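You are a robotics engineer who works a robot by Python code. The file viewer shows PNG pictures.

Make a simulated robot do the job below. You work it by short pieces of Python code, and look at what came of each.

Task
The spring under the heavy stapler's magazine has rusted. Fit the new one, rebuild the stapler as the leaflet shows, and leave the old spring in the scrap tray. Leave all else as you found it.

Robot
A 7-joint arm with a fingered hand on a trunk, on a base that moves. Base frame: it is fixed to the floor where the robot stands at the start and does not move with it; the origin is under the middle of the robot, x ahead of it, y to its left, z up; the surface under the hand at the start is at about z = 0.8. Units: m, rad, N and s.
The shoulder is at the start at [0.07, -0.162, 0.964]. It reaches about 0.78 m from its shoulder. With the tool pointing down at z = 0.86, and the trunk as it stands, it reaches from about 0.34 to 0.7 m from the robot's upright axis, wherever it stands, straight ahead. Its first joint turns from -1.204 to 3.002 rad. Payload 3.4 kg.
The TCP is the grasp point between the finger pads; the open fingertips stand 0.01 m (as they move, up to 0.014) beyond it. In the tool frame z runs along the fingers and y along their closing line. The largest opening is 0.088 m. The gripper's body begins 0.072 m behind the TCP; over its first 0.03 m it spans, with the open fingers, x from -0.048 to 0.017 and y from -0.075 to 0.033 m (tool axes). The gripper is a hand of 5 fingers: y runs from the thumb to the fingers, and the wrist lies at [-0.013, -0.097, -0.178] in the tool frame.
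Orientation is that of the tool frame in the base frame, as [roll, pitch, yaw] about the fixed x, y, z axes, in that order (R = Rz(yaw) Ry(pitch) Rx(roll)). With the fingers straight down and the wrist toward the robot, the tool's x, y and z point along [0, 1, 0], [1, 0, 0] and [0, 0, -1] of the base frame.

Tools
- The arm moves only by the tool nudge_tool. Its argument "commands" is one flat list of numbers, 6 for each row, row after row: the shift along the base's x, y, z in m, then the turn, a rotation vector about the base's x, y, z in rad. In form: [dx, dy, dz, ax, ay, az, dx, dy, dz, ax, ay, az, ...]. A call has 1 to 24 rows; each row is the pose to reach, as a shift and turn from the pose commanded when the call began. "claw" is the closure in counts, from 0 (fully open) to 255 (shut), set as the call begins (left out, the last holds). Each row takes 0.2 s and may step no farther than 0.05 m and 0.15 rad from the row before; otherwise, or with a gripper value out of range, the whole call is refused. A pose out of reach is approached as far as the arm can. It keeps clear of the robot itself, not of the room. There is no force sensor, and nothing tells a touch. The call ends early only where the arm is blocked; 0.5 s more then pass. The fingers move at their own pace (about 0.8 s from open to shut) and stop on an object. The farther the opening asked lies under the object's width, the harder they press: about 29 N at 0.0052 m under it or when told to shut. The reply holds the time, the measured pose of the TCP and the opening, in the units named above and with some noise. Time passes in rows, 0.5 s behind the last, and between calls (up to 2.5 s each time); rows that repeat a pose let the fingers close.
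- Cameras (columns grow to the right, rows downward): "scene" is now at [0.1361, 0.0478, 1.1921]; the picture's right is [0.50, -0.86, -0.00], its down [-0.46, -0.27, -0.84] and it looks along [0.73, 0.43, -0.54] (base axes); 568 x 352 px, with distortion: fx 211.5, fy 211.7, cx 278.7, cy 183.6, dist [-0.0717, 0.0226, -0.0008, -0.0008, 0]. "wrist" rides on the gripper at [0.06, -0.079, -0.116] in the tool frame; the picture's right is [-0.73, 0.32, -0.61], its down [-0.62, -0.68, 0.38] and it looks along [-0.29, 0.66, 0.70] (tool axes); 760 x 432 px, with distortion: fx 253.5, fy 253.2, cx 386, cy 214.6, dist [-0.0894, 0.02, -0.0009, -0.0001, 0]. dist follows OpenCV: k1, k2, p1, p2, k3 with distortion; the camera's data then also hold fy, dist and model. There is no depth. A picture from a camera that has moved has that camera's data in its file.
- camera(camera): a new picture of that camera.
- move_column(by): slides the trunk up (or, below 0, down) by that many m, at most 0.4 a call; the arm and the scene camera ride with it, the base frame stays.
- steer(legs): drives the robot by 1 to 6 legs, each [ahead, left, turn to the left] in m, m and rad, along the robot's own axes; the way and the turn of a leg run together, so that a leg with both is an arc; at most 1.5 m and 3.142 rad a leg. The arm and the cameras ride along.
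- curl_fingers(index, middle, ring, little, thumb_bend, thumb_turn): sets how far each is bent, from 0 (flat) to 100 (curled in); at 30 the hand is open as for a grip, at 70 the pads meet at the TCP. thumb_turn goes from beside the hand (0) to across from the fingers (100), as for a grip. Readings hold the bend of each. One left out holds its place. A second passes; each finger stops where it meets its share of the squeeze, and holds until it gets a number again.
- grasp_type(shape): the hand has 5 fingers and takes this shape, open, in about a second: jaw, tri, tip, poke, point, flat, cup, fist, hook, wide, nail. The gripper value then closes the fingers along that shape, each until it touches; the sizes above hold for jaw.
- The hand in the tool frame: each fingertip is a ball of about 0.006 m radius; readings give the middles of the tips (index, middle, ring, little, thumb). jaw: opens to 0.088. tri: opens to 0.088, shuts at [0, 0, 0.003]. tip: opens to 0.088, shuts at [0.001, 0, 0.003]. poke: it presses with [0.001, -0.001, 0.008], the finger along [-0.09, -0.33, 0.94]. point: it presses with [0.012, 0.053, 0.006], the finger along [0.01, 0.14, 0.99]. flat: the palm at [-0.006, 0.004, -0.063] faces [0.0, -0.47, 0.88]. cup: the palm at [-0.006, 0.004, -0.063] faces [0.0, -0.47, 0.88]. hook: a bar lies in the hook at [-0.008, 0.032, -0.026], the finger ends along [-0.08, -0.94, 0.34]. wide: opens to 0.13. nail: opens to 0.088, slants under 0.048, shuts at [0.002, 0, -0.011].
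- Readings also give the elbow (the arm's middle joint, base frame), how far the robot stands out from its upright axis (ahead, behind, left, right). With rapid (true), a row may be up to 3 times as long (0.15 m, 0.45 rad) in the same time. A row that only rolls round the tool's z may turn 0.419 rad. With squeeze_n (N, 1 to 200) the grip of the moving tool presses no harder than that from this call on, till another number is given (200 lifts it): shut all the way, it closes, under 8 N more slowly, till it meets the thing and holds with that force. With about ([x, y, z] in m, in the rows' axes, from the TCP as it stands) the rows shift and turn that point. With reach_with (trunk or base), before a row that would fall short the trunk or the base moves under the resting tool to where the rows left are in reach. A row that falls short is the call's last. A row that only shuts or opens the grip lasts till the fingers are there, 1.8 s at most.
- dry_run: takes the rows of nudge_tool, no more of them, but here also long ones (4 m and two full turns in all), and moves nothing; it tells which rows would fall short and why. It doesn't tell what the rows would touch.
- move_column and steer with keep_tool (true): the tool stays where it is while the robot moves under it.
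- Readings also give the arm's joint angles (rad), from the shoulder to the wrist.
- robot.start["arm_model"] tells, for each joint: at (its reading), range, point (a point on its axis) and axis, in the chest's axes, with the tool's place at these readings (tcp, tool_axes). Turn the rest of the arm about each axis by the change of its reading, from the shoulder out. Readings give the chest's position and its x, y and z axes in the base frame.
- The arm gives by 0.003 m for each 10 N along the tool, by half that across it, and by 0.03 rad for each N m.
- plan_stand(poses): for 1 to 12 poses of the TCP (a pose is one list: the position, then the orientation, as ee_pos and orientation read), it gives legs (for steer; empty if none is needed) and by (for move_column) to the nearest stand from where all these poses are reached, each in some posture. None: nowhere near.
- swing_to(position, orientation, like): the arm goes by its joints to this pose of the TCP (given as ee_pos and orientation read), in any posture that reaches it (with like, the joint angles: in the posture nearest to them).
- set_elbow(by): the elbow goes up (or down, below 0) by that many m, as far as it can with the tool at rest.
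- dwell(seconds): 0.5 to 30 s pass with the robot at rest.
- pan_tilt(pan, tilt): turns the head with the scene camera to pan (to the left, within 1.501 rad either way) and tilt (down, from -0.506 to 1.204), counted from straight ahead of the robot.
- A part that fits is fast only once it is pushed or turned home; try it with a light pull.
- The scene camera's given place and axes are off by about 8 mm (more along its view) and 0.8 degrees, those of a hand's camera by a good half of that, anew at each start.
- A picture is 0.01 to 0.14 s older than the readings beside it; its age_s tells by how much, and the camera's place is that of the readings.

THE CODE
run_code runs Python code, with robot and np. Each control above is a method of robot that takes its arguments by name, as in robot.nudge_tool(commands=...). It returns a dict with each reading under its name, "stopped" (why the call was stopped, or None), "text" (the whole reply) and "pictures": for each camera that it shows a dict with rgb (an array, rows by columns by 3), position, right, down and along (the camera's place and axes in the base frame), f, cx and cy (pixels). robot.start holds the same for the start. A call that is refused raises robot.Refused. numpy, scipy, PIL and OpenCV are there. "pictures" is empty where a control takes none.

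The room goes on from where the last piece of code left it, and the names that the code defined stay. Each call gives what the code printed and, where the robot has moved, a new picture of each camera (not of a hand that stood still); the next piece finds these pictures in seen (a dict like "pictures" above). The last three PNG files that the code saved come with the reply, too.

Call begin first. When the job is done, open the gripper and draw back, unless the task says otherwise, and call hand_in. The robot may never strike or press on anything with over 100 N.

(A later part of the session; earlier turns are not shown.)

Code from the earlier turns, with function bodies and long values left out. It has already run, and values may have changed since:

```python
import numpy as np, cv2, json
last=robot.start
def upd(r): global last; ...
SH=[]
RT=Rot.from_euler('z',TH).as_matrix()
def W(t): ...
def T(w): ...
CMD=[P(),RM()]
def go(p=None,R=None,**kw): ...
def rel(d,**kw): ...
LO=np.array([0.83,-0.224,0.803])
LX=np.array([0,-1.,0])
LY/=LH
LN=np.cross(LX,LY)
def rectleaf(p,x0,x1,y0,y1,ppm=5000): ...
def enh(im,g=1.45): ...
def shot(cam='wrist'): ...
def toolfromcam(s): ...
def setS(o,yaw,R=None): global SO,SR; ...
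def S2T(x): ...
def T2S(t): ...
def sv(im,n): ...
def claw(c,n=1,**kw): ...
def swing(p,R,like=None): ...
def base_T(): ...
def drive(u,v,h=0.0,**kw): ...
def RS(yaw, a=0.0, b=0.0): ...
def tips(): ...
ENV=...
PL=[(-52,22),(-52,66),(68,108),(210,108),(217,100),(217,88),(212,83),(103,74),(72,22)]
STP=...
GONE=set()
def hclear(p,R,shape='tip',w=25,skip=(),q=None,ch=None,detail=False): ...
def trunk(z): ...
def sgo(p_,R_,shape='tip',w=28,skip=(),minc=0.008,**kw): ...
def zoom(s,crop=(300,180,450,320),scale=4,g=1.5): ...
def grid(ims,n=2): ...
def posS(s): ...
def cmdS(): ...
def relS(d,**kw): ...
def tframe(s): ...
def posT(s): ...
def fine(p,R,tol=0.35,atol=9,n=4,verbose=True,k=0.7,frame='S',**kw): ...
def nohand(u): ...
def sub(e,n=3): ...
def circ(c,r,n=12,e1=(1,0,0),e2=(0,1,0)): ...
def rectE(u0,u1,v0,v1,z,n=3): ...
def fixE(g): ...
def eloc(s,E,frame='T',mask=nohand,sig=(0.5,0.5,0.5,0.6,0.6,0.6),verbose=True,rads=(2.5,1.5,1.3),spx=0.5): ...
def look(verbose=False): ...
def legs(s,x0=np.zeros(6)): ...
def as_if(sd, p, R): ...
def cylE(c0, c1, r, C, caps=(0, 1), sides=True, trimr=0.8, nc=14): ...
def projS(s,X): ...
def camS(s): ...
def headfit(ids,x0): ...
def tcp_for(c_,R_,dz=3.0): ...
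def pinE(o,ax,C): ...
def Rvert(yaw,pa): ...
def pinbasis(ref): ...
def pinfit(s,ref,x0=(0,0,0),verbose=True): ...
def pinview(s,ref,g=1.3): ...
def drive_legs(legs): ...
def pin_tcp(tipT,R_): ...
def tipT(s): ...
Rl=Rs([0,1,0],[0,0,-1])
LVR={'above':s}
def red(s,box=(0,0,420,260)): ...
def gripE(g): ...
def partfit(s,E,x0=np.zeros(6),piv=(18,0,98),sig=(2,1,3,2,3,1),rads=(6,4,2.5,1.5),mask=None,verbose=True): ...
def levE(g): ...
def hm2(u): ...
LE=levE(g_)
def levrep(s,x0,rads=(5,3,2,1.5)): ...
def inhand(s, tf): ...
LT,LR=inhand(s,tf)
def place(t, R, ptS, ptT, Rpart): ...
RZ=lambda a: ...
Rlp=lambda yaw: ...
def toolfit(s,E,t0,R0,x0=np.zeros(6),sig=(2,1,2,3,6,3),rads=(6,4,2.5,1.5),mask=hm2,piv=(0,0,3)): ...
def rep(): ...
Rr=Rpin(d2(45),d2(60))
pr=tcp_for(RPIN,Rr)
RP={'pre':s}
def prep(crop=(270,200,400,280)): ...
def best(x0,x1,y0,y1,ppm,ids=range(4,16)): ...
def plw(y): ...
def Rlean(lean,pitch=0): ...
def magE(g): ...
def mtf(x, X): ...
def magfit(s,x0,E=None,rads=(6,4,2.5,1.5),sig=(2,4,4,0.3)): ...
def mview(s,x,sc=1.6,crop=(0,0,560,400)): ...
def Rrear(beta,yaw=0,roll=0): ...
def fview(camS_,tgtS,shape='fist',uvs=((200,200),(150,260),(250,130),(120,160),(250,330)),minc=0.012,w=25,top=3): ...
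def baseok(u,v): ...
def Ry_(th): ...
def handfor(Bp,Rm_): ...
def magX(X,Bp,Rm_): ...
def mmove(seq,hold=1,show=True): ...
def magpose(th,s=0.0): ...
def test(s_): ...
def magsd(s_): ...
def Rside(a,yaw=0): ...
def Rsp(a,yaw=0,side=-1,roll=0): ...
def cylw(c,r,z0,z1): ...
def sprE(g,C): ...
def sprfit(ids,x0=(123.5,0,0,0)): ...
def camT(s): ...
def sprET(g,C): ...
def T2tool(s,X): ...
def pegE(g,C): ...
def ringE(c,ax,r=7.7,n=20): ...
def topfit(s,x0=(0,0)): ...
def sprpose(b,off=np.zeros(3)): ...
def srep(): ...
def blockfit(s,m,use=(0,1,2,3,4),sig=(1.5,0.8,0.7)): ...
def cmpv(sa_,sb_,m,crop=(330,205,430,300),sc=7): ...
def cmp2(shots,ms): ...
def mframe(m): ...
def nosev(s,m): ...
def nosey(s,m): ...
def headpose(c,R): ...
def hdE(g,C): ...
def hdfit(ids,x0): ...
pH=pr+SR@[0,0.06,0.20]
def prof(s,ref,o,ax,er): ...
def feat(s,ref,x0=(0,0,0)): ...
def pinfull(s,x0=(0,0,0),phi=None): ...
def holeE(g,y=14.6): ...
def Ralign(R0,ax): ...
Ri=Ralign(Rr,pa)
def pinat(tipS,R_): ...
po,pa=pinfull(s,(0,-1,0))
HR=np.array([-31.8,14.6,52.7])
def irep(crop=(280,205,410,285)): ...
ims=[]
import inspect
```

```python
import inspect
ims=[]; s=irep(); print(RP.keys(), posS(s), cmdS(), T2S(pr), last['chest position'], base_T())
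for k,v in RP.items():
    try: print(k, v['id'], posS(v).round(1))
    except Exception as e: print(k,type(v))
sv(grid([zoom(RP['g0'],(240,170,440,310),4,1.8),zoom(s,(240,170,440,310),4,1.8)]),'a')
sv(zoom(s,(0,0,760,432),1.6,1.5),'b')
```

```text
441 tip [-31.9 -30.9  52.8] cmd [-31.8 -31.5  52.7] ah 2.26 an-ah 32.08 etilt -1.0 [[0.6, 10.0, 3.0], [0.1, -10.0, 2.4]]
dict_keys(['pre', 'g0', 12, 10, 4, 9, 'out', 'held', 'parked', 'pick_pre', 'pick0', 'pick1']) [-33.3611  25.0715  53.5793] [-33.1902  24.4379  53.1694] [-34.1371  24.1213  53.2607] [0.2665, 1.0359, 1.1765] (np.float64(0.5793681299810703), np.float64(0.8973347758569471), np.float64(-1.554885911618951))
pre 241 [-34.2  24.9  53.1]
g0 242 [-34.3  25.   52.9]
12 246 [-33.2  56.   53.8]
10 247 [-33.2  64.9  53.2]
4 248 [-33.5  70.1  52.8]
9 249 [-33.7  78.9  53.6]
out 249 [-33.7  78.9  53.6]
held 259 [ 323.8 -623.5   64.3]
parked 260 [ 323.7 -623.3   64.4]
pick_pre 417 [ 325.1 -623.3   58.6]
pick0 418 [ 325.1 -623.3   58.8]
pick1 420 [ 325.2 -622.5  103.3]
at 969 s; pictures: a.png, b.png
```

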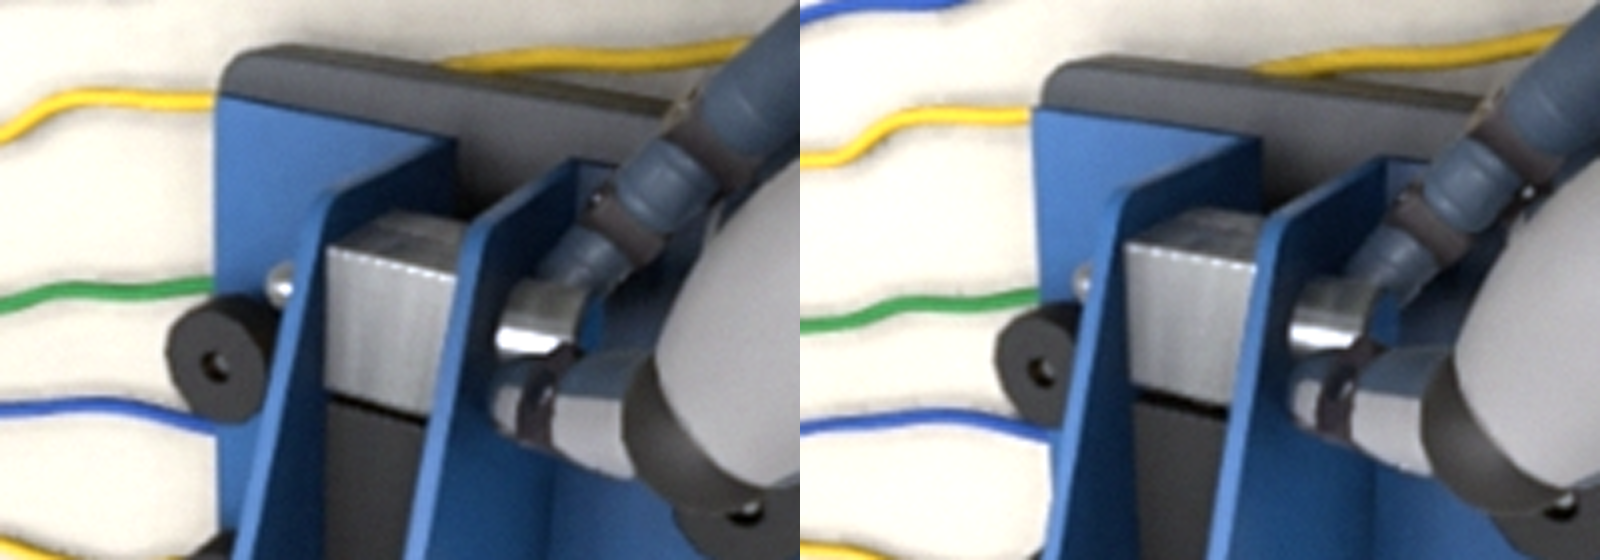

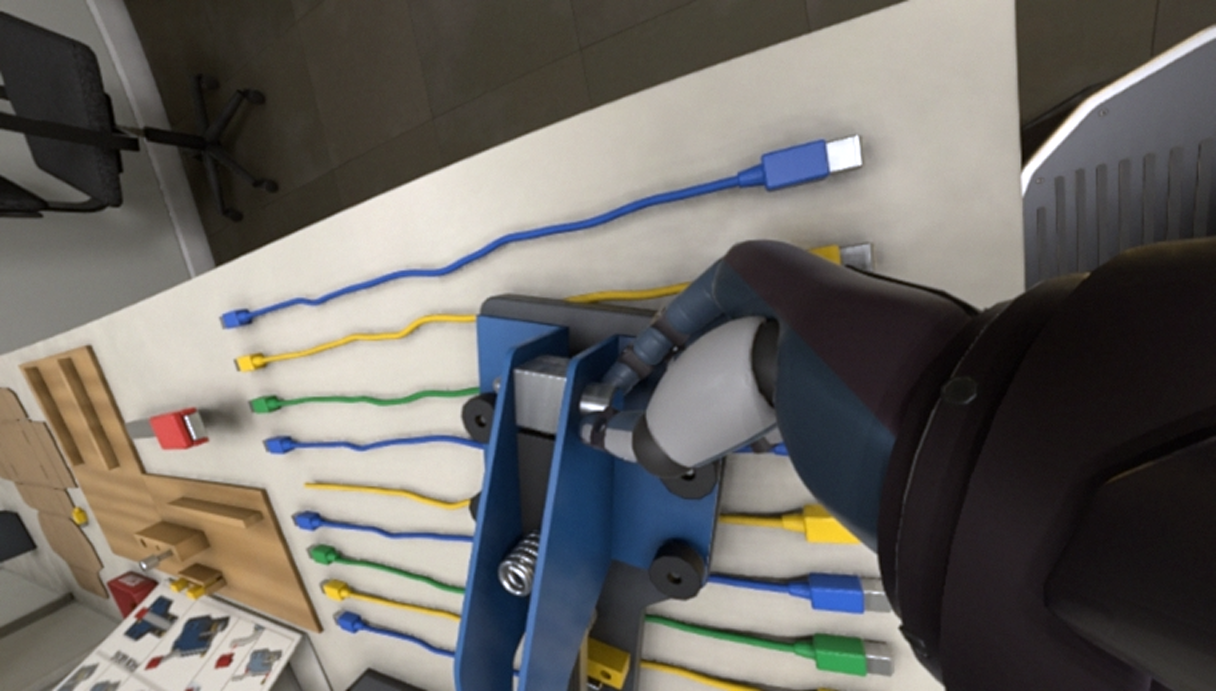

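```python
ims=[]
relS([0,-1.5,0],hold=2); s=irep()
relS([0,1.5,0],hold=1); s=irep()
claw(190,4); tips(); claw(170,3); tips()
s=fine(pr,Rr,tol=0.5,n=3)
print(posS(s),posS(RP['pre']))
sv(grid([zoom(RP['pre'],(270,200,400,290),6,1.8),zoom(s,(270,200,400,290),6,1.8)]),'a')
sv(grid(ims),'b')
```

```text
at T [0.5294 0.273  0.8535] err mm(T) [0.8 1.9 0.3] ang [ 0.007 -0.003  0.003] w 0.0125 q [1.51, 0.375, -2.175, 1.515, 0.658, -0.867, -2.047]
442 tip [-32.1 -31.4  53. ] cmd [-31.8 -33.   52.7] ah 1.19 an-ah 32.6 etilt -1.0 [[0.6, 10.0, 3.0], [0.1, -10.0, 2.4]]
at T [0.5293 0.2734 0.853 ] err mm(T) [ 0.3  0.8 -0.2] ang [ 0.006 -0.002 -0.001] w 0.0125 q [1.508, 0.375, -2.175, 1.517, 0.653, -0.871, -2.042]
443 tip [-32.1 -31.1  52.4] cmd [-31.8 -31.5  52.7] ah 1.61 an-ah 32.97 etilt -0.1 [[0.6, 10.0, 3.0], [0.1, -10.0, 2.4]]
w 0.0236 tips [[0.2, 15.9, 1.4], [-7.4, -2.7, -50.4], [-21.2, -3.1, -54.7], [-31.6, -5.1, -58.8], [0.8, -16.2, 1.6]]
w 0.029 tips [[-0.3, 21.5, 3.1], [-7.0, -2.8, -39.7], [-20.8, -5.4, -47.8], [-30.8, -7.2, -51.9], [0.7, -20.4, 2.5]]
 fine 444 n 114 errS [-0.21 -0.19  1.23] [-0.1 -1.5  3.1]
 fine 445 n 124 errS [-0.66  0.29 -0.09] [-0.2 -2.   2.9]
 fine 446 n 123 errS [0.5  0.09 0.24] [-0.5 -2.1  2.9]
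[-33.6377  24.2104  53.5056] [-34.1698  24.9253  53.0791]
at 975 s; pictures: scene, wrist, a.png, b.png
```

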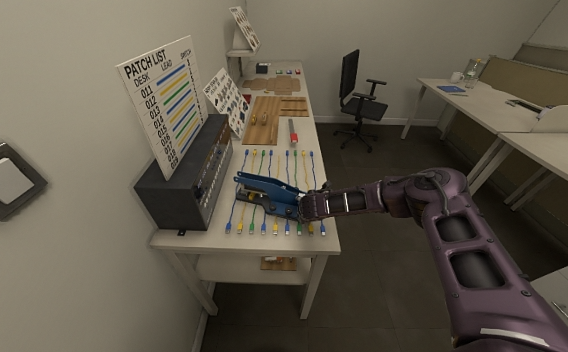

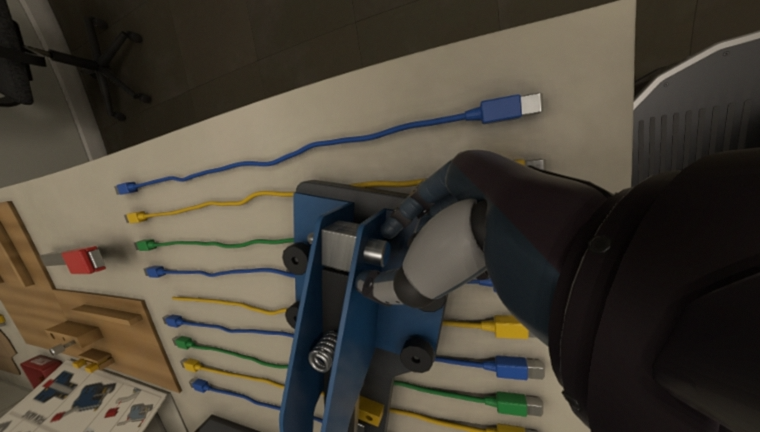

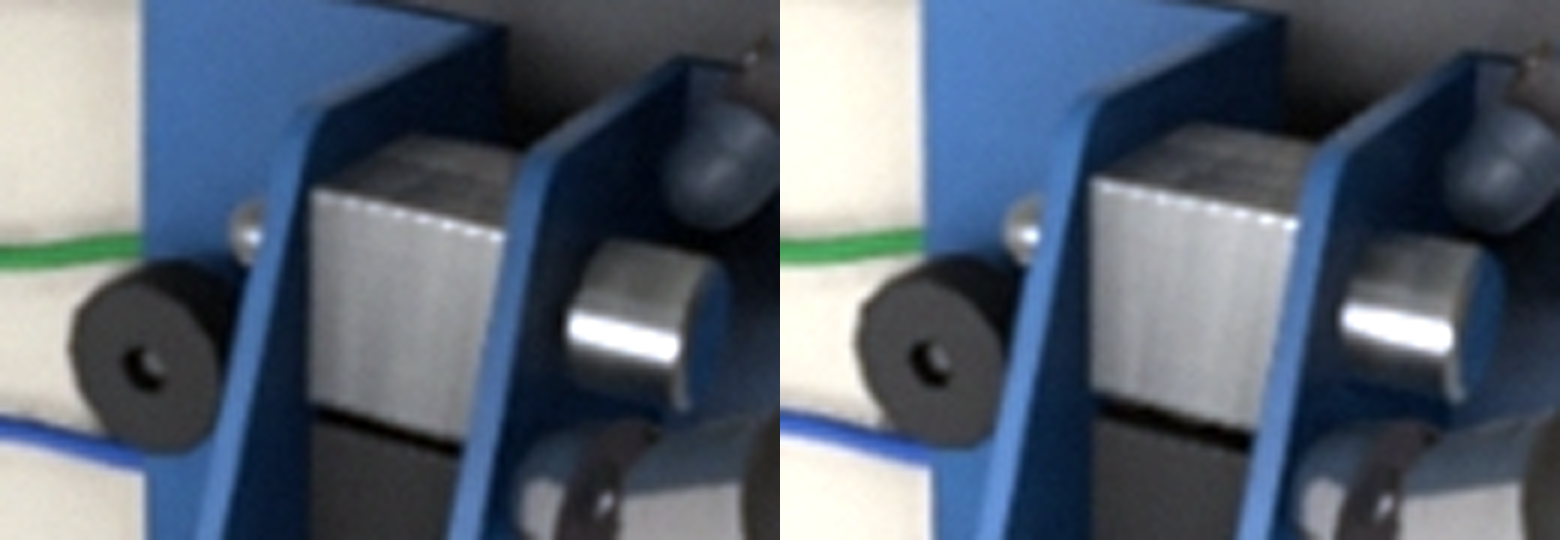

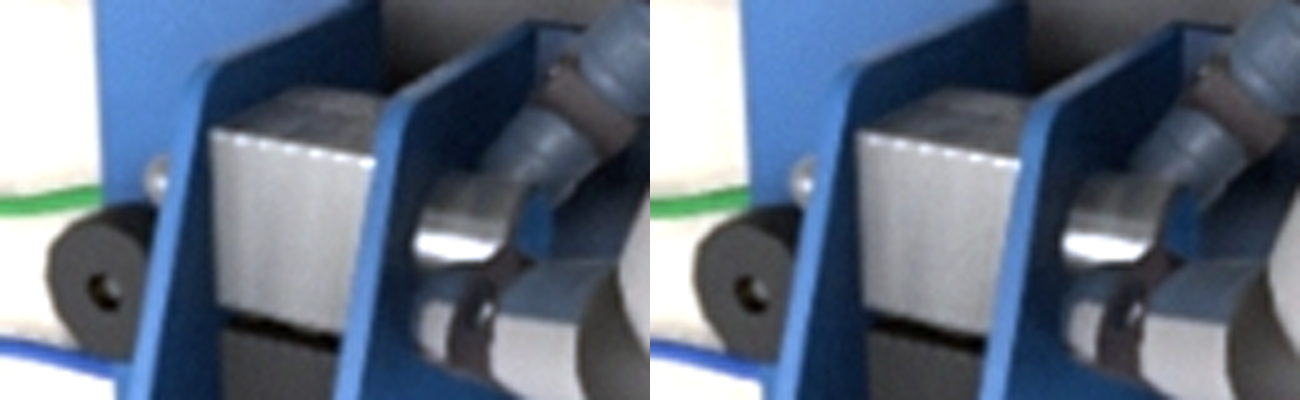

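```python
GONE.discard('rpin')
relS([0,20,10]); relS([0,15,40])
print(pH, T2S(pH))
sgo(pH,Rr,w=35)
print(LVR.keys(), LT, LR, np.array(LE).shape)
print({k:(np.round(v[0],3),np.round(v[1],3)) for k,v in ENV.items()})
```

```text
at T [0.5327 0.2931 0.8633] err mm(T) [-0.3  1.3  0. ] ang [-0.    -0.001  0.002] w 0.029 q [1.56, 0.415, -2.18, 1.621, 0.714, -0.864, -2.087]
at T [0.5369 0.3053 0.902 ] err mm(T) [ 0.  -1.  -1.3] ang [ 0.    -0.003  0.003] w 0.0284 q [1.651, 0.45, -2.164, 1.754, 0.766, -0.941, -2.084]
[0.5433 0.3305 1.0533] [-34.1371  84.1213 253.2607]
at T [0.5428 0.3297 1.0533] err mm(T) [-0.5 -0.8  0. ] ang [ 0.    -0.001  0.004] w 0.0284 q [2.012, 0.517, -2.066, 1.958, 1.148, -1.08, -2.229]
dict_keys(['above', 'pre', 'g0', 'shift_rest', 'pre2', 'g1', 'free']) [52.5226 -4.4462 97.6561] [[-0.9957  0.0434 -0.0815]
 [ 0.0418  0.9989  0.021 ]
 [ 0.0823  0.0175 -0.9965]] (19, 2, 3)
{'table': (array([ 0.405, -1.6  ,  0.765]), array([1.1  , 0.42 , 0.802])), 'plugs': (array([ 0.43, -0.13,  0.79]), array([0.79 , 0.39 , 0.814])), 'panel': (array([ 0.843, -0.115,  0.8  ]), array([1.1  , 0.365, 0.997])), 'list': (array([ 0.918, -0.1  ,  0.9  ]), array([1.1 , 0.35, 1.35])), 'wall': (array([ 1.04, -2.  ,  0.  ]), array([1.3, 2. , 2. ])), 'board': (array([ 0.626, -0.86 ,  0.79 ]), array([ 0.812, -0.178,  0.807])), 'board2': (array([ 0.43, -0.86,  0.79]), array([ 0.812, -0.52 ,  0.807])), 'block': (array([ 0.698, -0.52 ,  0.8  ]), array([ 0.723, -0.382,  0.836])), 'slot': (array([ 0.76 , -0.463,  0.8  ]), array([ 0.784, -0.382,  0.826])), 'rail': (array([ 0.645, -0.41 ,  0.8  ]), array([ 0.668, -0.19 ,  0.822])), 'shelf': (array([ 0.85, -1.4 ,  1.  ]), array([ 1.1, -0.9,  1.4])), 'pin1': (array([ 0.702, -0.411,  0.83 ]), array([ 0.719, -0.394,  0.862])), 'clip1': (array([ 0.766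, -0.408,  0.82 ]), array([ 0.78 , -0.386,  0.839])), 'rail1': (array([ 0.437, -0.613,  0.8  ]), array([ 0.611, -0.601,  0.818])), 'rail2': (array([ 0.437, -0.782,  0.8  ]), array([ 0.611, -0.77 ,  0.818])), 'lever': (array([ 0.53 , -0.465,  0.8  ]), array([ 0.56 , -0.135,  0.842])), 'clip2': (array([ 0.766, -0.458,  0.82 ]), array([ 0.78 , -0.436,  0.839])), 'trayF': (array([ 0.841, -0.841,  0.8  ]), array([ 0.846, -0.712,  0.829])), 'trayB': (array([ 0.935, -0.841,  0.8  ]), array([ 0.941, -0.712,  0.829])), 'trayL': (array([ 0.841, -0.717,  0.8  ]), array([ 0.941, -0.712,  0.829])), 'trayR': (array([ 0.841, -0.842,  0.8  ]), array([ 0.941, -0.836,  0.829]))}
at 978 s; pictures: scene, wrist
```

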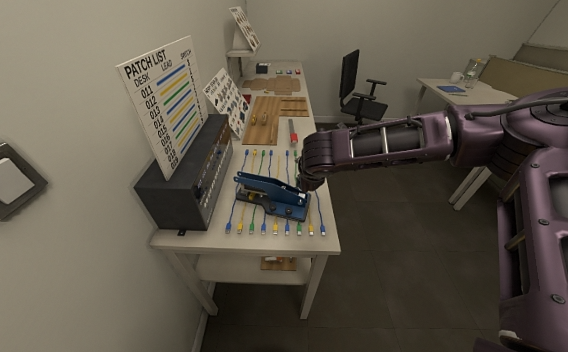

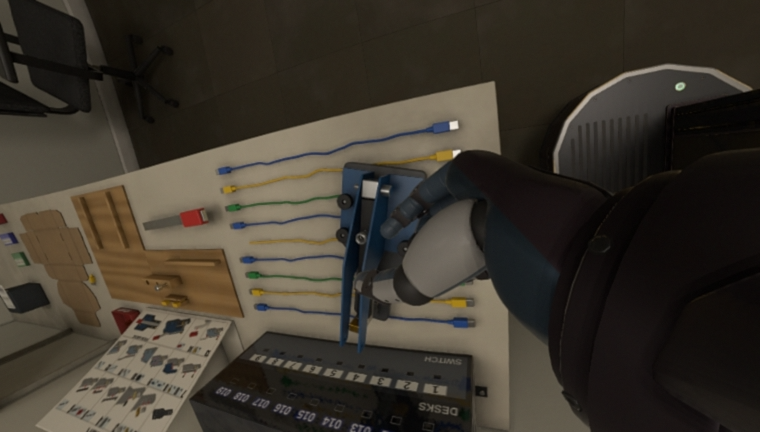

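```python
print(LO,LX,LY)
import glob,os
print(sorted(glob.glob('*.png'),key=os.path.getmtime)[:40])
for i in range(4,16):
    s=SH[i]; 
    if s['rgb'].shape[1]!=760: continue
    u=np.array([386.,214]); d=T(s['along']); C=T(s['position']); t=((LO-C)@LN)/(d@LN); X=C+t*d-LO
    print(i,round(t,3),round(X@LX,3),round(X@LY,3))
```

```text
[ 0.83  -0.224  0.803] [ 0. -1.  0.] [0.5237 0.     0.8519]
['c.png', 'a.png', 'b.png']
4 0.224 0.18 0.17
5 0.2 0.207 0.155
6 0.199 0.286 0.155
7 0.201 0.337 0.155
8 0.201 0.344 0.153
9 0.202 0.354 0.151
10 0.197 0.431 0.174
11 0.196 0.472 0.139
12 0.205 0.441 0.111
13 0.205 0.313 0.112
14 0.204 0.186 0.111
15 0.204 0.187 0.116
at 978 s; pictures: none, as the robot has not moved
```

```python
def mosaic(x0,x1,y0,y1,ppm=3600,nx=5,ny=4):
    rows=[]
    for j in range(ny-1,-1,-1):
        r=[]
        for i in range(nx):
            a,b=x0+(x1-x0)*i/nx,x0+(x1-x0)*(i+1)/nx; c,d=y0+(y1-y0)*j/ny,y0+(y1-y0)*(j+1)/ny
            o=best(a,b,c,d,ppm); k=o[0][1] if o else 5
            im=rectleaf(SH[k],a,b,c,d,ppm); r.append(cv2.resize(im,(int((b-a)*ppm),int((d-c)*ppm))) if i==0 else cv2.resize(im,(r[0].shape[1],r[0].shape[0])))
        rows.append(np.hstack(r))
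    w=min(r.shape[1] for r in rows); return np.vstack([r[:,:w] for r in rows])
sv(enh(mosaic(0,0.425,0,0.305)),'a')
```

```text
at 978 s; pictures: a.png
```

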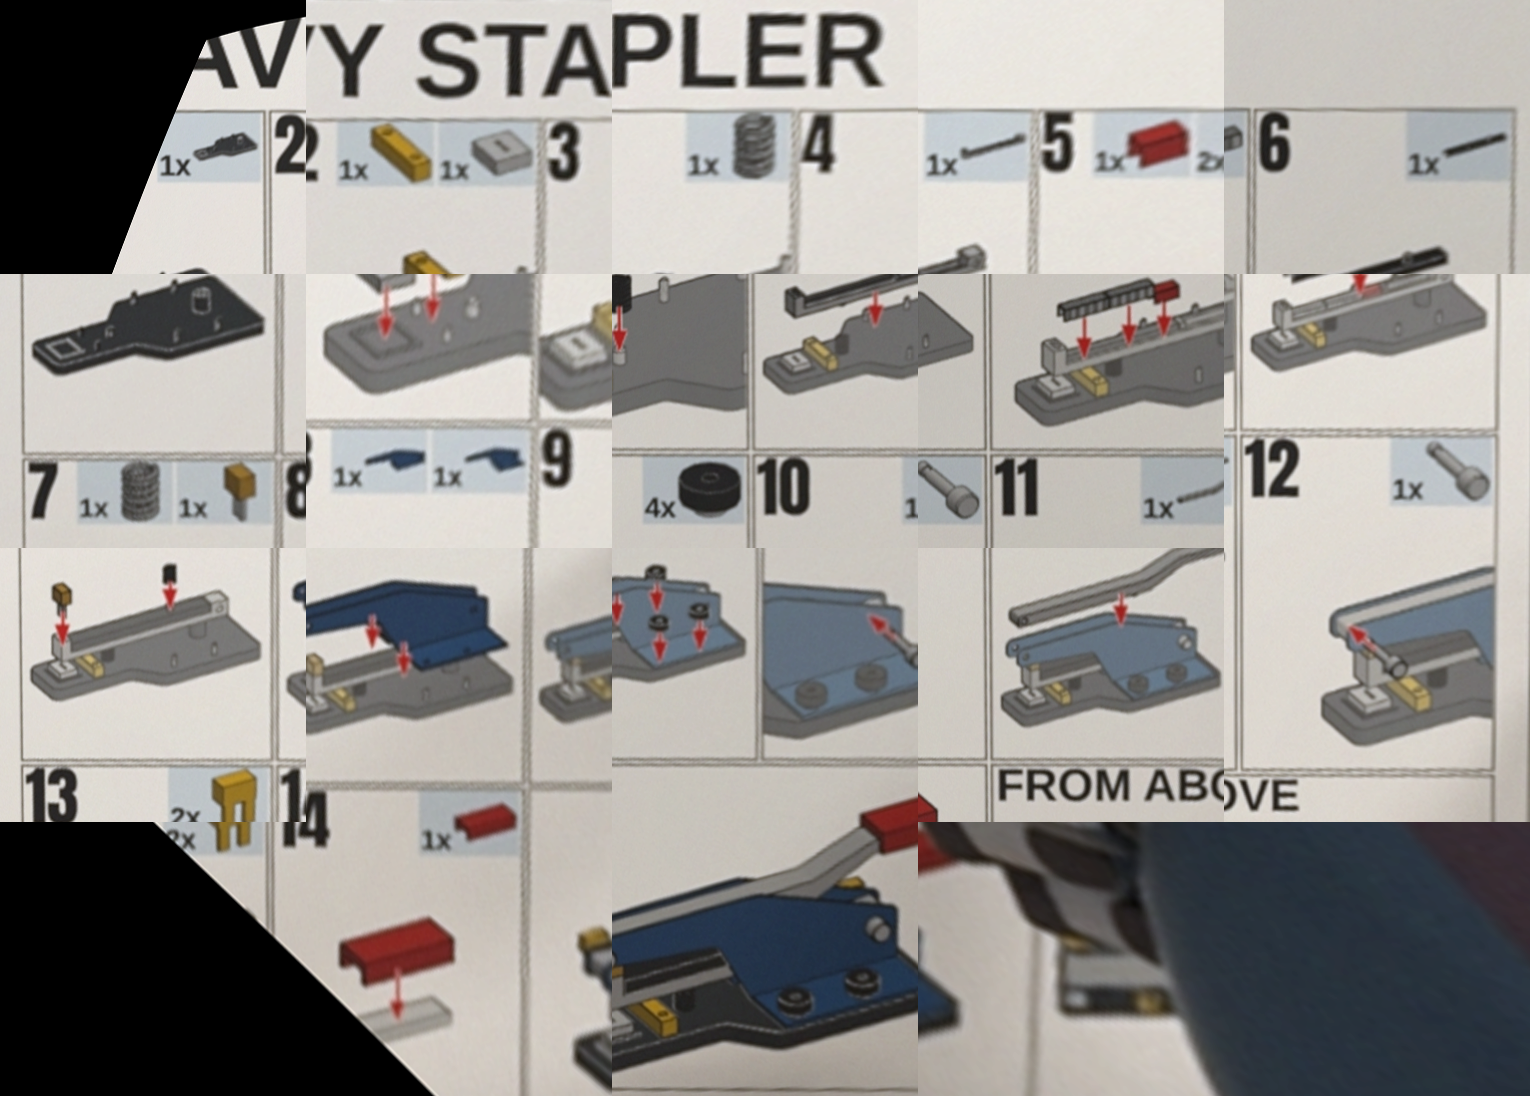

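```python
for i in range(155,196):
    s=SH[i]
    if s['rgb'].shape[1]!=760: continue
    tp,tR=toolfromcam(s)
    print(i,posS(s).round(1),posT(s).round(1) if hasattr(posT(s),'round') else posT(s),(SR.T@RT.T@tR)[:,2].round(2),s.get('grip_width'))
sv(grid([zoom(LVR[k],(0,0,760,432),1.05,1.5) for k in ['above','pre','shift_rest','pre2','g1','free']],2),'a')
sv(zoom(SH[47],(0,0,760,432),2,1.6),'b')
```

```text
155 [ 288.6 -569.2  132.6] [ 688.4 -383.6  932.6] [ 0.64 -0.27 -0.72] None
156 [ 18.3   2.  125.7] [573.  237.7 925.7] [ 0. -0. -1.] None
157 [ 18.9   0.7 126. ] [573.3 236.3 926. ] [ 0. -0. -1.] None
158 [ 18.4   0.4 101.9] [572.7 236.1 901.9] [-0. -0. -1.] None
159 [ 18.1   0.5 101.8] [572.4 236.3 901.8] [ 0. -0. -1.] None
160 [ 18.3   0.8 102.5] [572.6 236.5 902.5] [ 0. -0. -1.] None
161 [ 18.3   0.  104.3] [572.5 235.8 904.3] [-0. -0. -1.] None
162 [ 18.1   0.1 106. ] [572.3 235.9 906. ] [-0. -0. -1.] None
163 [ 18.5  -0.5 109. ] [572.5 235.2 909. ] [-0. -0. -1.] None
164 [ 18.   -0.  112.7] [572.1 235.8 912.7] [-0. -0. -1.] None
165 [ 17.9   0.3 118.1] [572.1 236.1 918.1] [-0. -0. -1.] None
166 [ 18.1   0.3 124.5] [572.4 236.1 924.5] [-0. -0. -1.] None
167 [ 18.2  -0.2 114.2] [572.4 235.6 914.2] [ 0. -0. -1.] None
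168 [  5.4  -0.2 114.1] [559.9 238.9 914.1] [ 0. -0. -1.] None
169 [ -8.4  -0.2 115. ] [546.7 242.4 915. ] [-0. -0. -1.] None
170 [ -5.2   0.1 114.8] [549.8 241.8 914.8] [-0. -0. -1.] None
171 [ -5.5   0.9 107.1] [549.7 242.7 907.1] [ 0. -0. -1.] None
172 [ -4.8   0.2 102.7] [550.3 241.9 902.7] [ 0. -0. -1.] None
173 [ -5.    0.2 102. ] [550.  241.9 902. ] [-0. -0. -1.] None
174 [ 20.8   0.3 102. ] [575.  235.4 902. ] [-0. -0. -1.] None
175 [ 18.7   0.1 101.7] [572.9 235.8 901.7] [-0. -0. -1.] None
176 [ 18.9   0.  101.5] [573.1 235.6 901.5] [ 0. -0. -1.] None
177 [ 19.3   1.3 102. ] [573.7 236.8 902. ] [ 0. -0. -1.] None
178 [ 19.3   1.  102.6] [573.7 236.5 902.6] [ 0. -0. -1.] None
179 [ 19.3  -0.4 109.1] [573.4 235.1 909.1] [-0. -0. -1.] None
180 [ 19.3  -0.5 117.1] [573.3 235.  917.1] [-0. -0. -1.] None
181 [ 20.3  -1.3 123.7] [574.1 234.  923.7] [-0. -0. -1.] None
182 [ 20.   -0.5 131. ] [574.  234.8 931. ] [-0. -0. -1.] None
183 [ 19.4  -0.8 171. ] [573.3 234.7 971. ] [-0. -0. -1.] None
184 [  67.9 -281.2  189.2] [548.6 -48.8 989.2] [ 0.02 -0.08 -1.  ] None
185 [ 126.6 -515.9   27.1] [ 545.5 -290.7  827.1] [ 0.02 -0.11 -0.99] None
186 [ 126.2 -515.8   23.5] [ 545.1 -290.5  823.5] [ 0.02 -0.11 -0.99] None
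187 [ 126.3 -515.9   22.1] [ 545.2 -290.6  822.1] [ 0.02 -0.11 -0.99] None
188 [ 125.9 -516.    21.2] [ 544.7 -290.6  821.2] [ 0.02 -0.11 -0.99] None
189 [ 125.5 -515.3   80.3] [ 544.5 -289.9  880.3] [ 0.02 -0.11 -0.99] None
190 [ 125.1 -515.9  182.4] [ 544.  -290.3  982.4] [ 0.02 -0.11 -0.99] None
191 [-33.1 -21.3 167.8] [517.3 228.3 967.8] [-0.    0.17 -0.98] None
192 [-33.3 -21.7  97.7] [517.1 227.9 897.7] [-0.    0.17 -0.98] None
193 [-32.3 -22.3  97.3] [517.9 227.2 897.3] [-0.    0.17 -0.98] None
194 [-32.  -21.4  79.8] [518.4 227.9 879.8] [-0.    0.17 -0.98] None
195 [-32.  -22.6  79.3] [518.1 226.8 879.3] [-0.    0.17 -0.98] None
at 978 s; pictures: a.png, b.png
```

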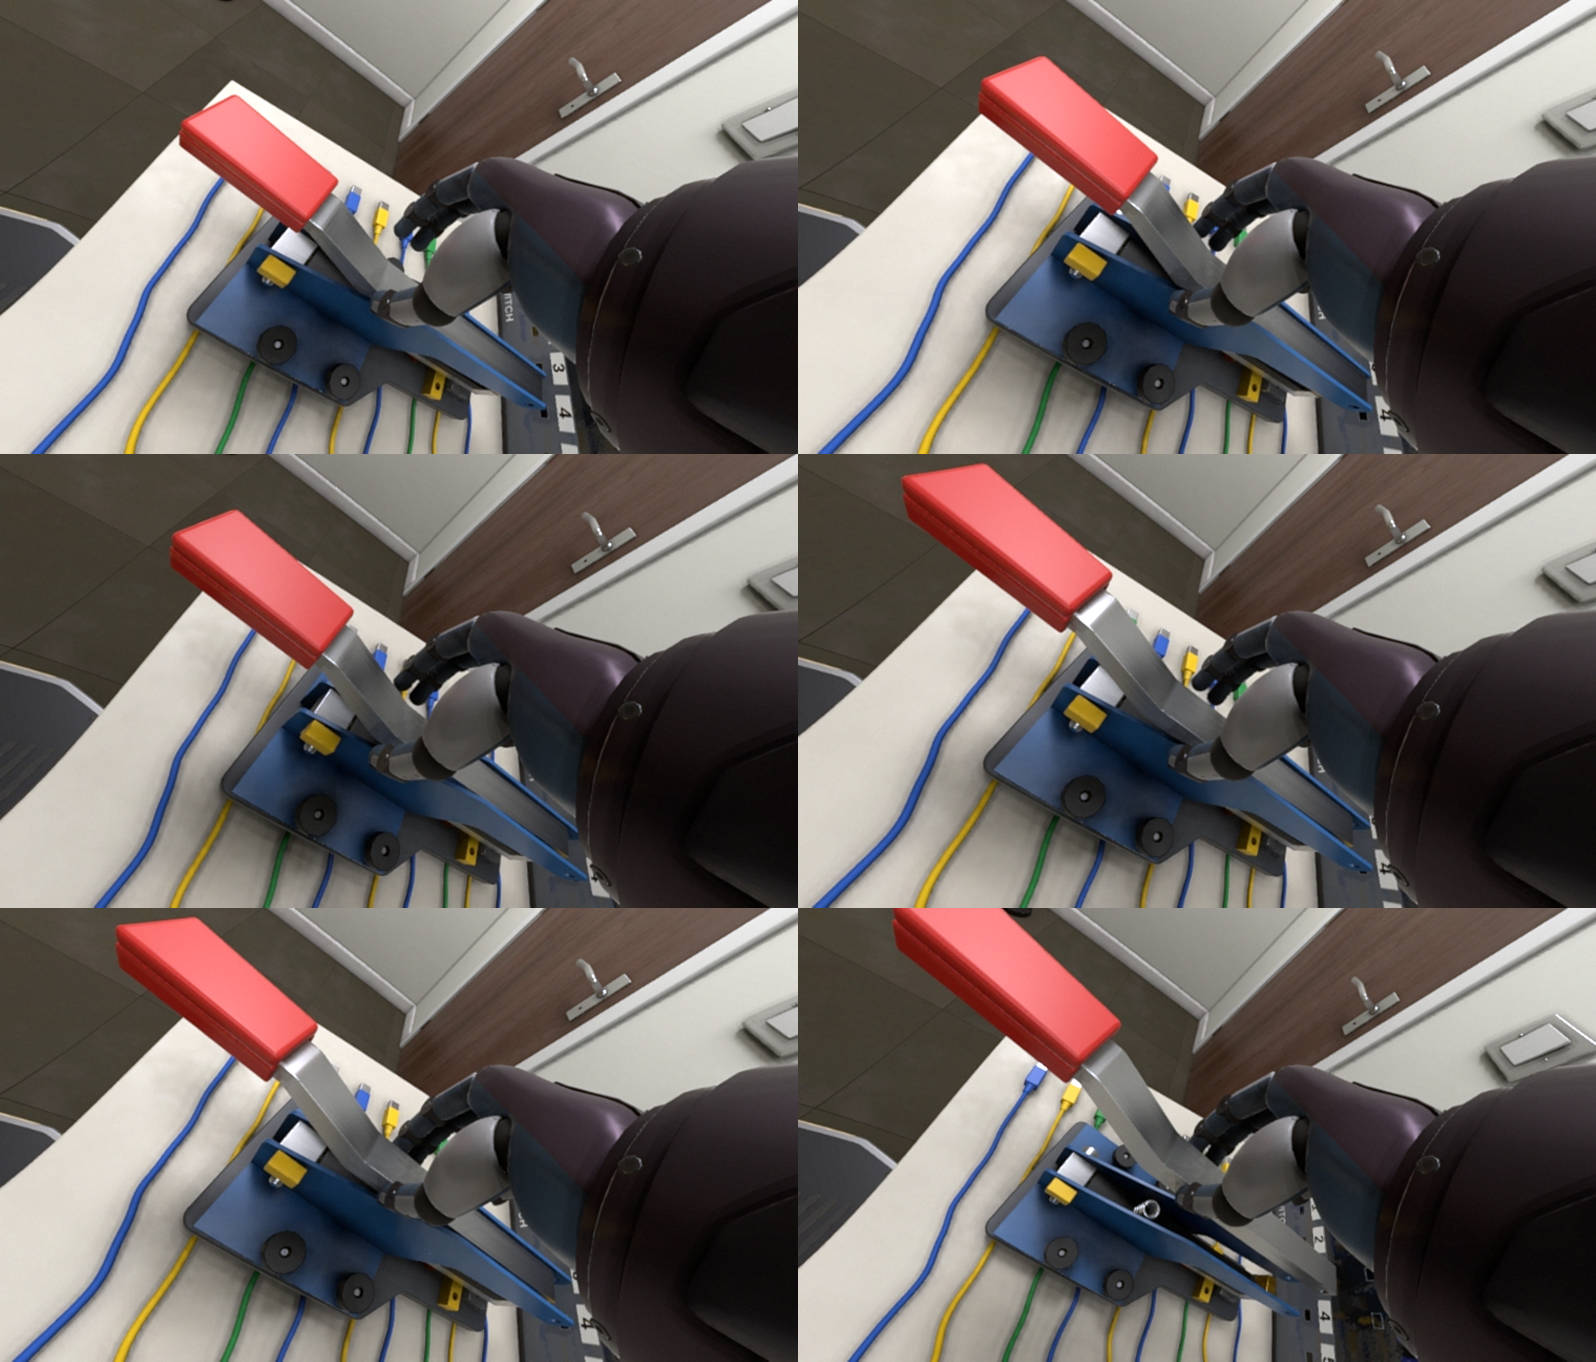

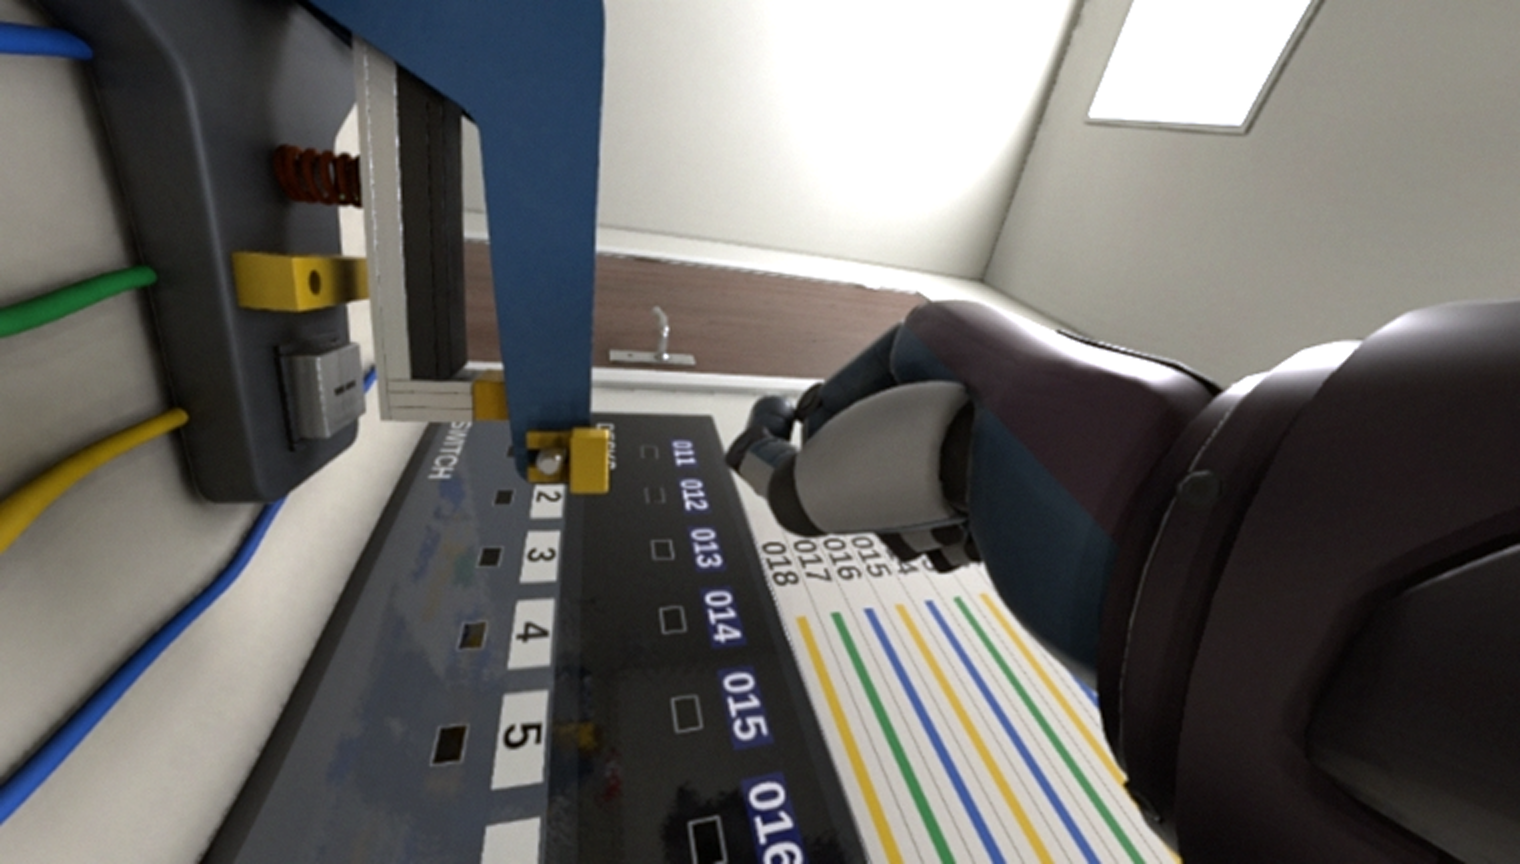

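```python
print(PL)
for x in (18,22,26,30,35):
    print(x,[(z,hclear(S2T([x,0,z]),Rl,'tri',21,detail=True)) for z in (101.3,105)])
print(STP.keys()); print(SH[188].keys()); print(SH[188]['robot x, y, heading'] if 'robot x, y, heading' in SH[188] else None)
sv(grid([zoom(SH[k],(0,0,760,432),1.05,1.5) for k in [184,186,188,189,190,156]],2),'a')
```

```text
[(-52, 22), (-52, 62), (68, 106.5), (210, 106.5), (217, 100), (217, 88), (212, 82), (103, 74), (73, 22)]
18 [(101.3, {'plL': np.float64(1.2), 'plR': np.float64(3.5), 'mag': np.float64(8.3), 'rpin': np.float64(44.4)}), (105, {'plL': np.float64(4.6), 'plR': np.float64(6.9), 'mag': np.float64(11.2), 'rpin': np.float64(47.2)})]
22 [(101.3, {'plL': np.float64(-0.2), 'plR': np.float64(2.1), 'mag': np.float64(7.5), 'rpin': np.float64(47.3)}), (105, {'plL': np.float64(3.2), 'plR': np.float64(5.5), 'mag': np.float64(10.5), 'rpin': np.float64(49.9)})]
26 [(101.3, {'plL': np.float64(-1.5), 'plR': np.float64(0.8), 'mag': np.float64(7.4), 'rpin': np.float64(50.3)}), (105, {'plL': np.float64(1.8), 'plR': np.float64(4.2), 'mag': np.float64(10.4), 'rpin': np.float64(52.7)})]
30 [(101.3, {'plL': np.float64(-2.7), 'plR': np.float64(-0.5), 'mag': np.float64(7.4), 'rpin': np.float64(53.4)}), (105, {'plL': np.float64(0.5), 'plR': np.float64(2.8), 'mag': np.float64(10.3), 'rpin': np.float64(55.7)})]
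35 [(101.3, {'plL': np.float64(-3.9), 'plR': np.float64(-2.0), 'mag': np.float64(7.3), 'rpin': np.float64(57.4)}), (105, {'plL': np.float64(-1.1), 'plR': np.float64(1.1), 'mag': np.float64(10.2), 'rpin': np.float64(59.6)})]
dict_keys(['base', 'plL', 'plR', 'lever', 'mag', 'nuts', 'guide', 'fclip', 'rclip', 'fpin', 'rpin', 'spring', 'peg'])
dict_keys(['position', 'right', 'down', 'along', 'f', 'cx', 'cy', 'fy', 'dist', 'model', 'age_s', 'rgb', 'cam', 'ee_pos', 'orientation', 'robot x, y, heading', 'joint angles', 'chest position', 'chest axes', 'head pan, tilt', 'fingertips', 'time_s', 'cmd', 'id', 'raw', 'kp', 'de', 'bv', 'n'])
[0.0581, 0.1318, 0.322]
at 978 s; pictures: a.png
```

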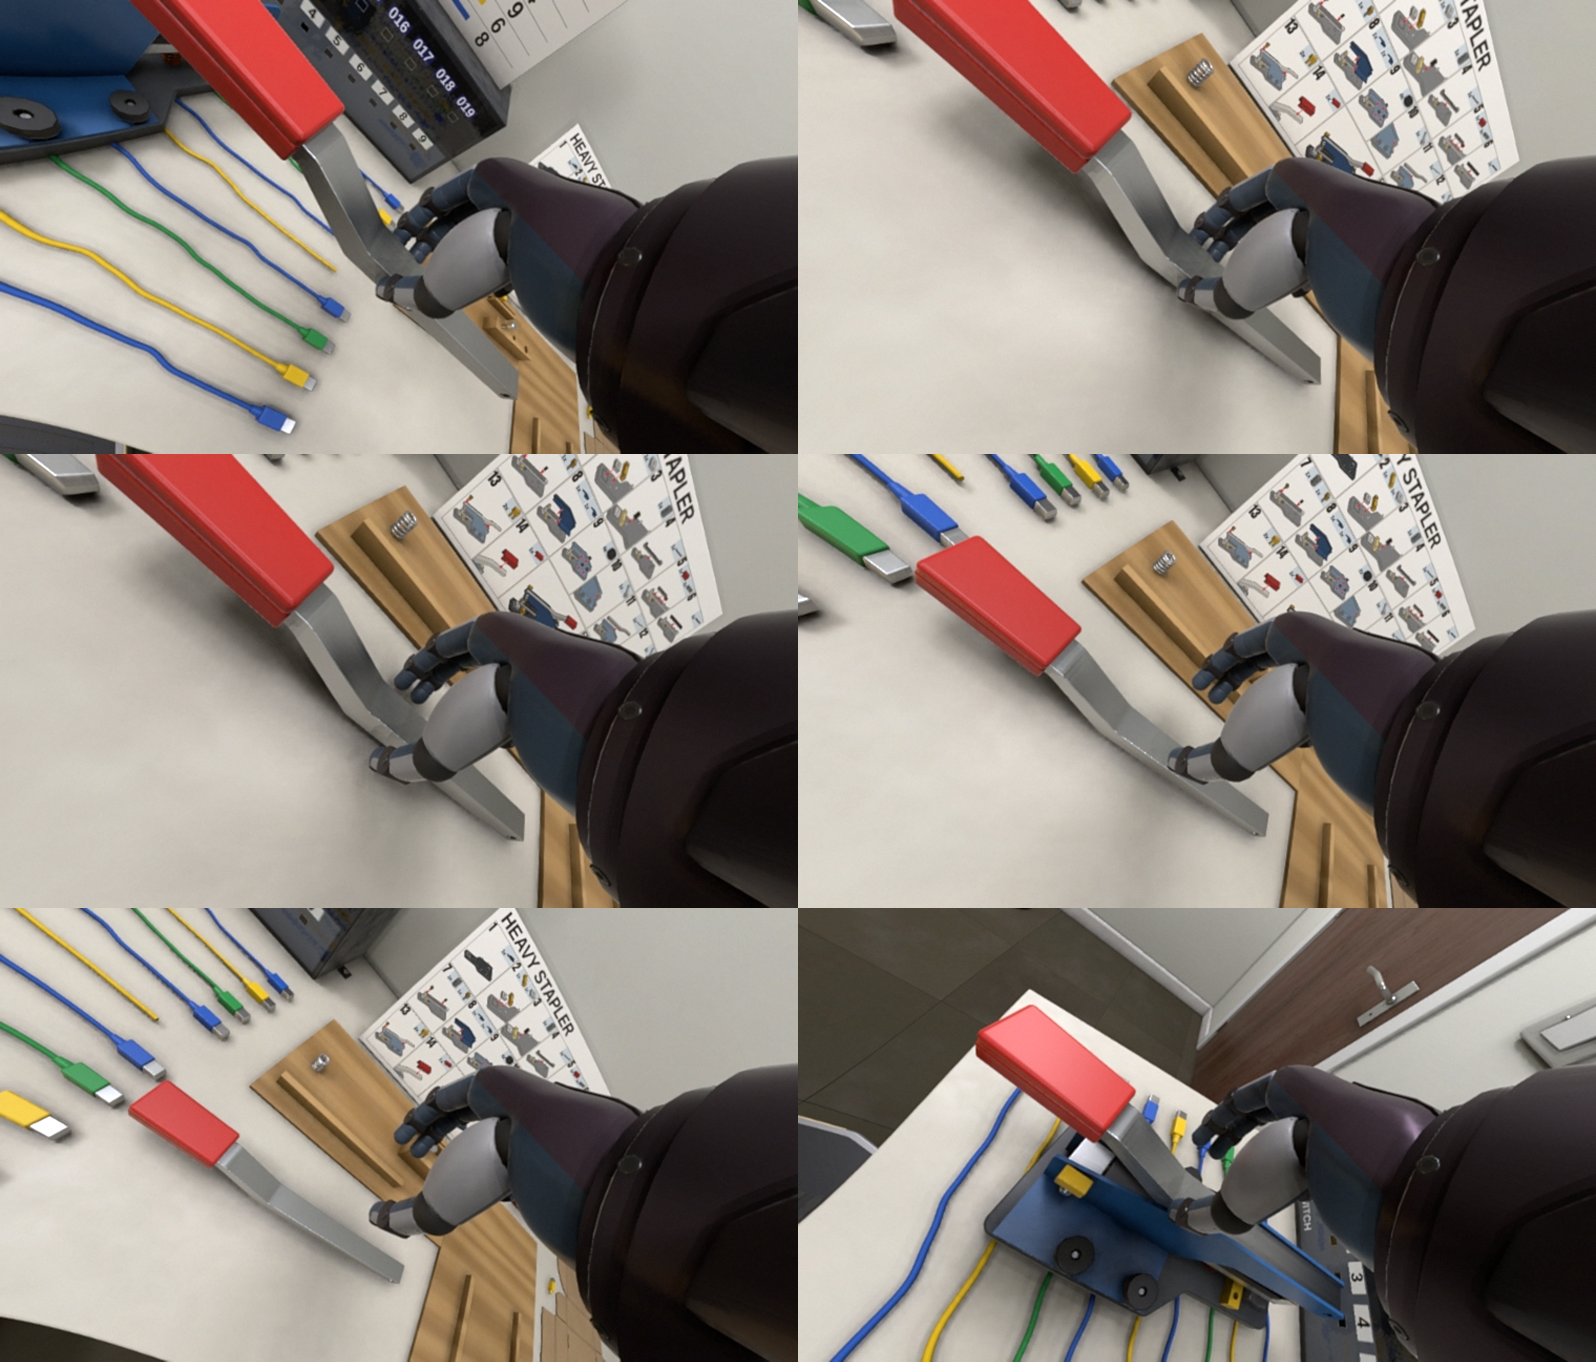

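```python
print(SH[184]['joint angles'],SH[189]['joint angles'],SH[184]['chest position'],SH[158]['joint angles'],SH[158]['chest position'])
drive(0.07,0.89,base_T()[2]); drive(0.07,0.89,0.0)
trunk(1.22)
SDL=(0.10,0.10,0.0)
p_,R_=as_if(SDL,[0.548,-0.049,1.03],RS(0)); print(p_)
swing(p_,R_,like=SH[184]['joint angles'])
r=upd(robot.grasp_type(shape='tri')); claw(145,3); tips()
```

```text
[1.532, 0.932, -1.848, 2.279, 0.686, -1.351, 1.494] [1.375, 1.374, -2.028, 1.785, 0.59, -0.532, 1.042] [0.0622, 0.13, 1.247] [1.281, 0.23, -1.649, 1.497, 1.307, -0.77, -0.017] [0.0624, 0.1318, 1.22]
base [ 0.081  0.894 -1.557] stopped None tcp [0.0358 0.3237 1.0537]
base [ 0.067  0.888 -0.01 ] stopped None tcp [0.6347 0.8329 1.0532]
chest 1.2188 tcp [0.6331 0.8313 1.0955] None
[0.5131 0.7344 1.03  ]
swung [0.5124 0.7337 1.0305] [-0.6722 -0.7082  0.5   ] [1.747, 0.995, -1.826, 2.328, 0.918, -1.304, 1.457] elbow [0.3191 0.4822 1.2469]
w 0.0358 tips [[8.0, 25.0, 3.0], [-8.6, 24.8, 2.9], [-20.9, -5.9, -45.8], [-30.2, -6.7, -51.9], [-0.2, -25.8, 3.6]]
at 995 s; pictures: scene, wrist
```

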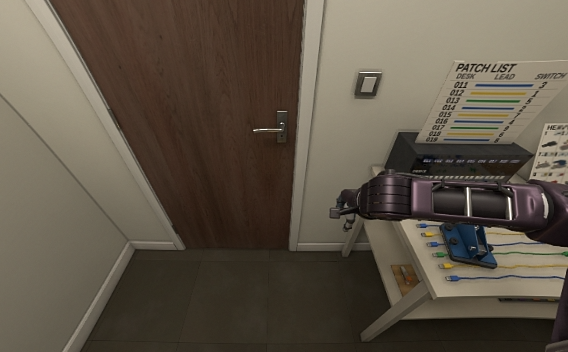

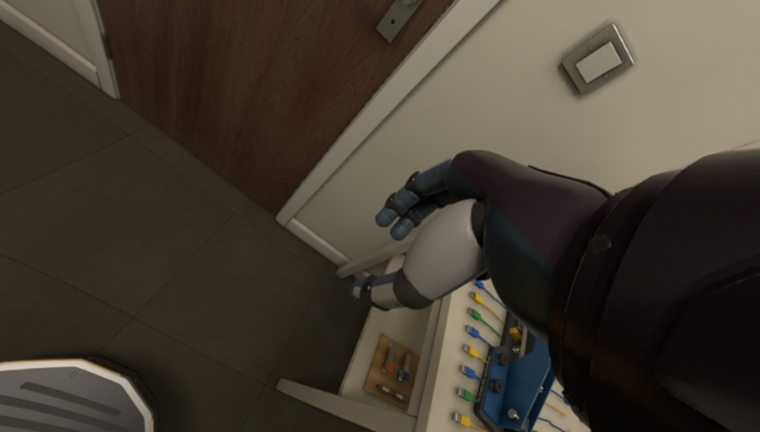

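```python
drive(0.075,0.10,0.0); drive(0.10,0.10,0.0)
sgo(S2T([19.4,-0.8,200]),Rl,'tri',36)
s=fine(S2T([19.4,-0.8,171]),Rl,tol=0.8,n=2); sA=s
sv(grid([zoom(LVR['free'],(250,220,570,432),2.5,1.7),zoom(s,(250,220,570,432),2.5,1.7)]),'a')
```

```text
base [ 0.074  0.094 -0.009] stopped None tcp [ 0.5204 -0.0588  1.0313]
base [ 0.099  0.101 -0.009] stopped None tcp [ 0.5474 -0.0536  1.03  ]
at T [0.5734 0.233  0.9999] err mm(T) [ 0.  -1.7 -0.1] ang [ 0.002 -0.003  0.   ] w 0.036 q [1.625, 0.218, -1.801, 1.587, 1.587, -0.705, 0.051]
 fine 447 n 26 errS [ 0.26 -2.18  0.74] [ 3.4 -1.6 -0.5]
 fine 448 n 23 errS [-0.76  0.33  0.28] [ 1.8 -1.9 -0.2]
at 1005 s; pictures: scene, wrist, a.png
```

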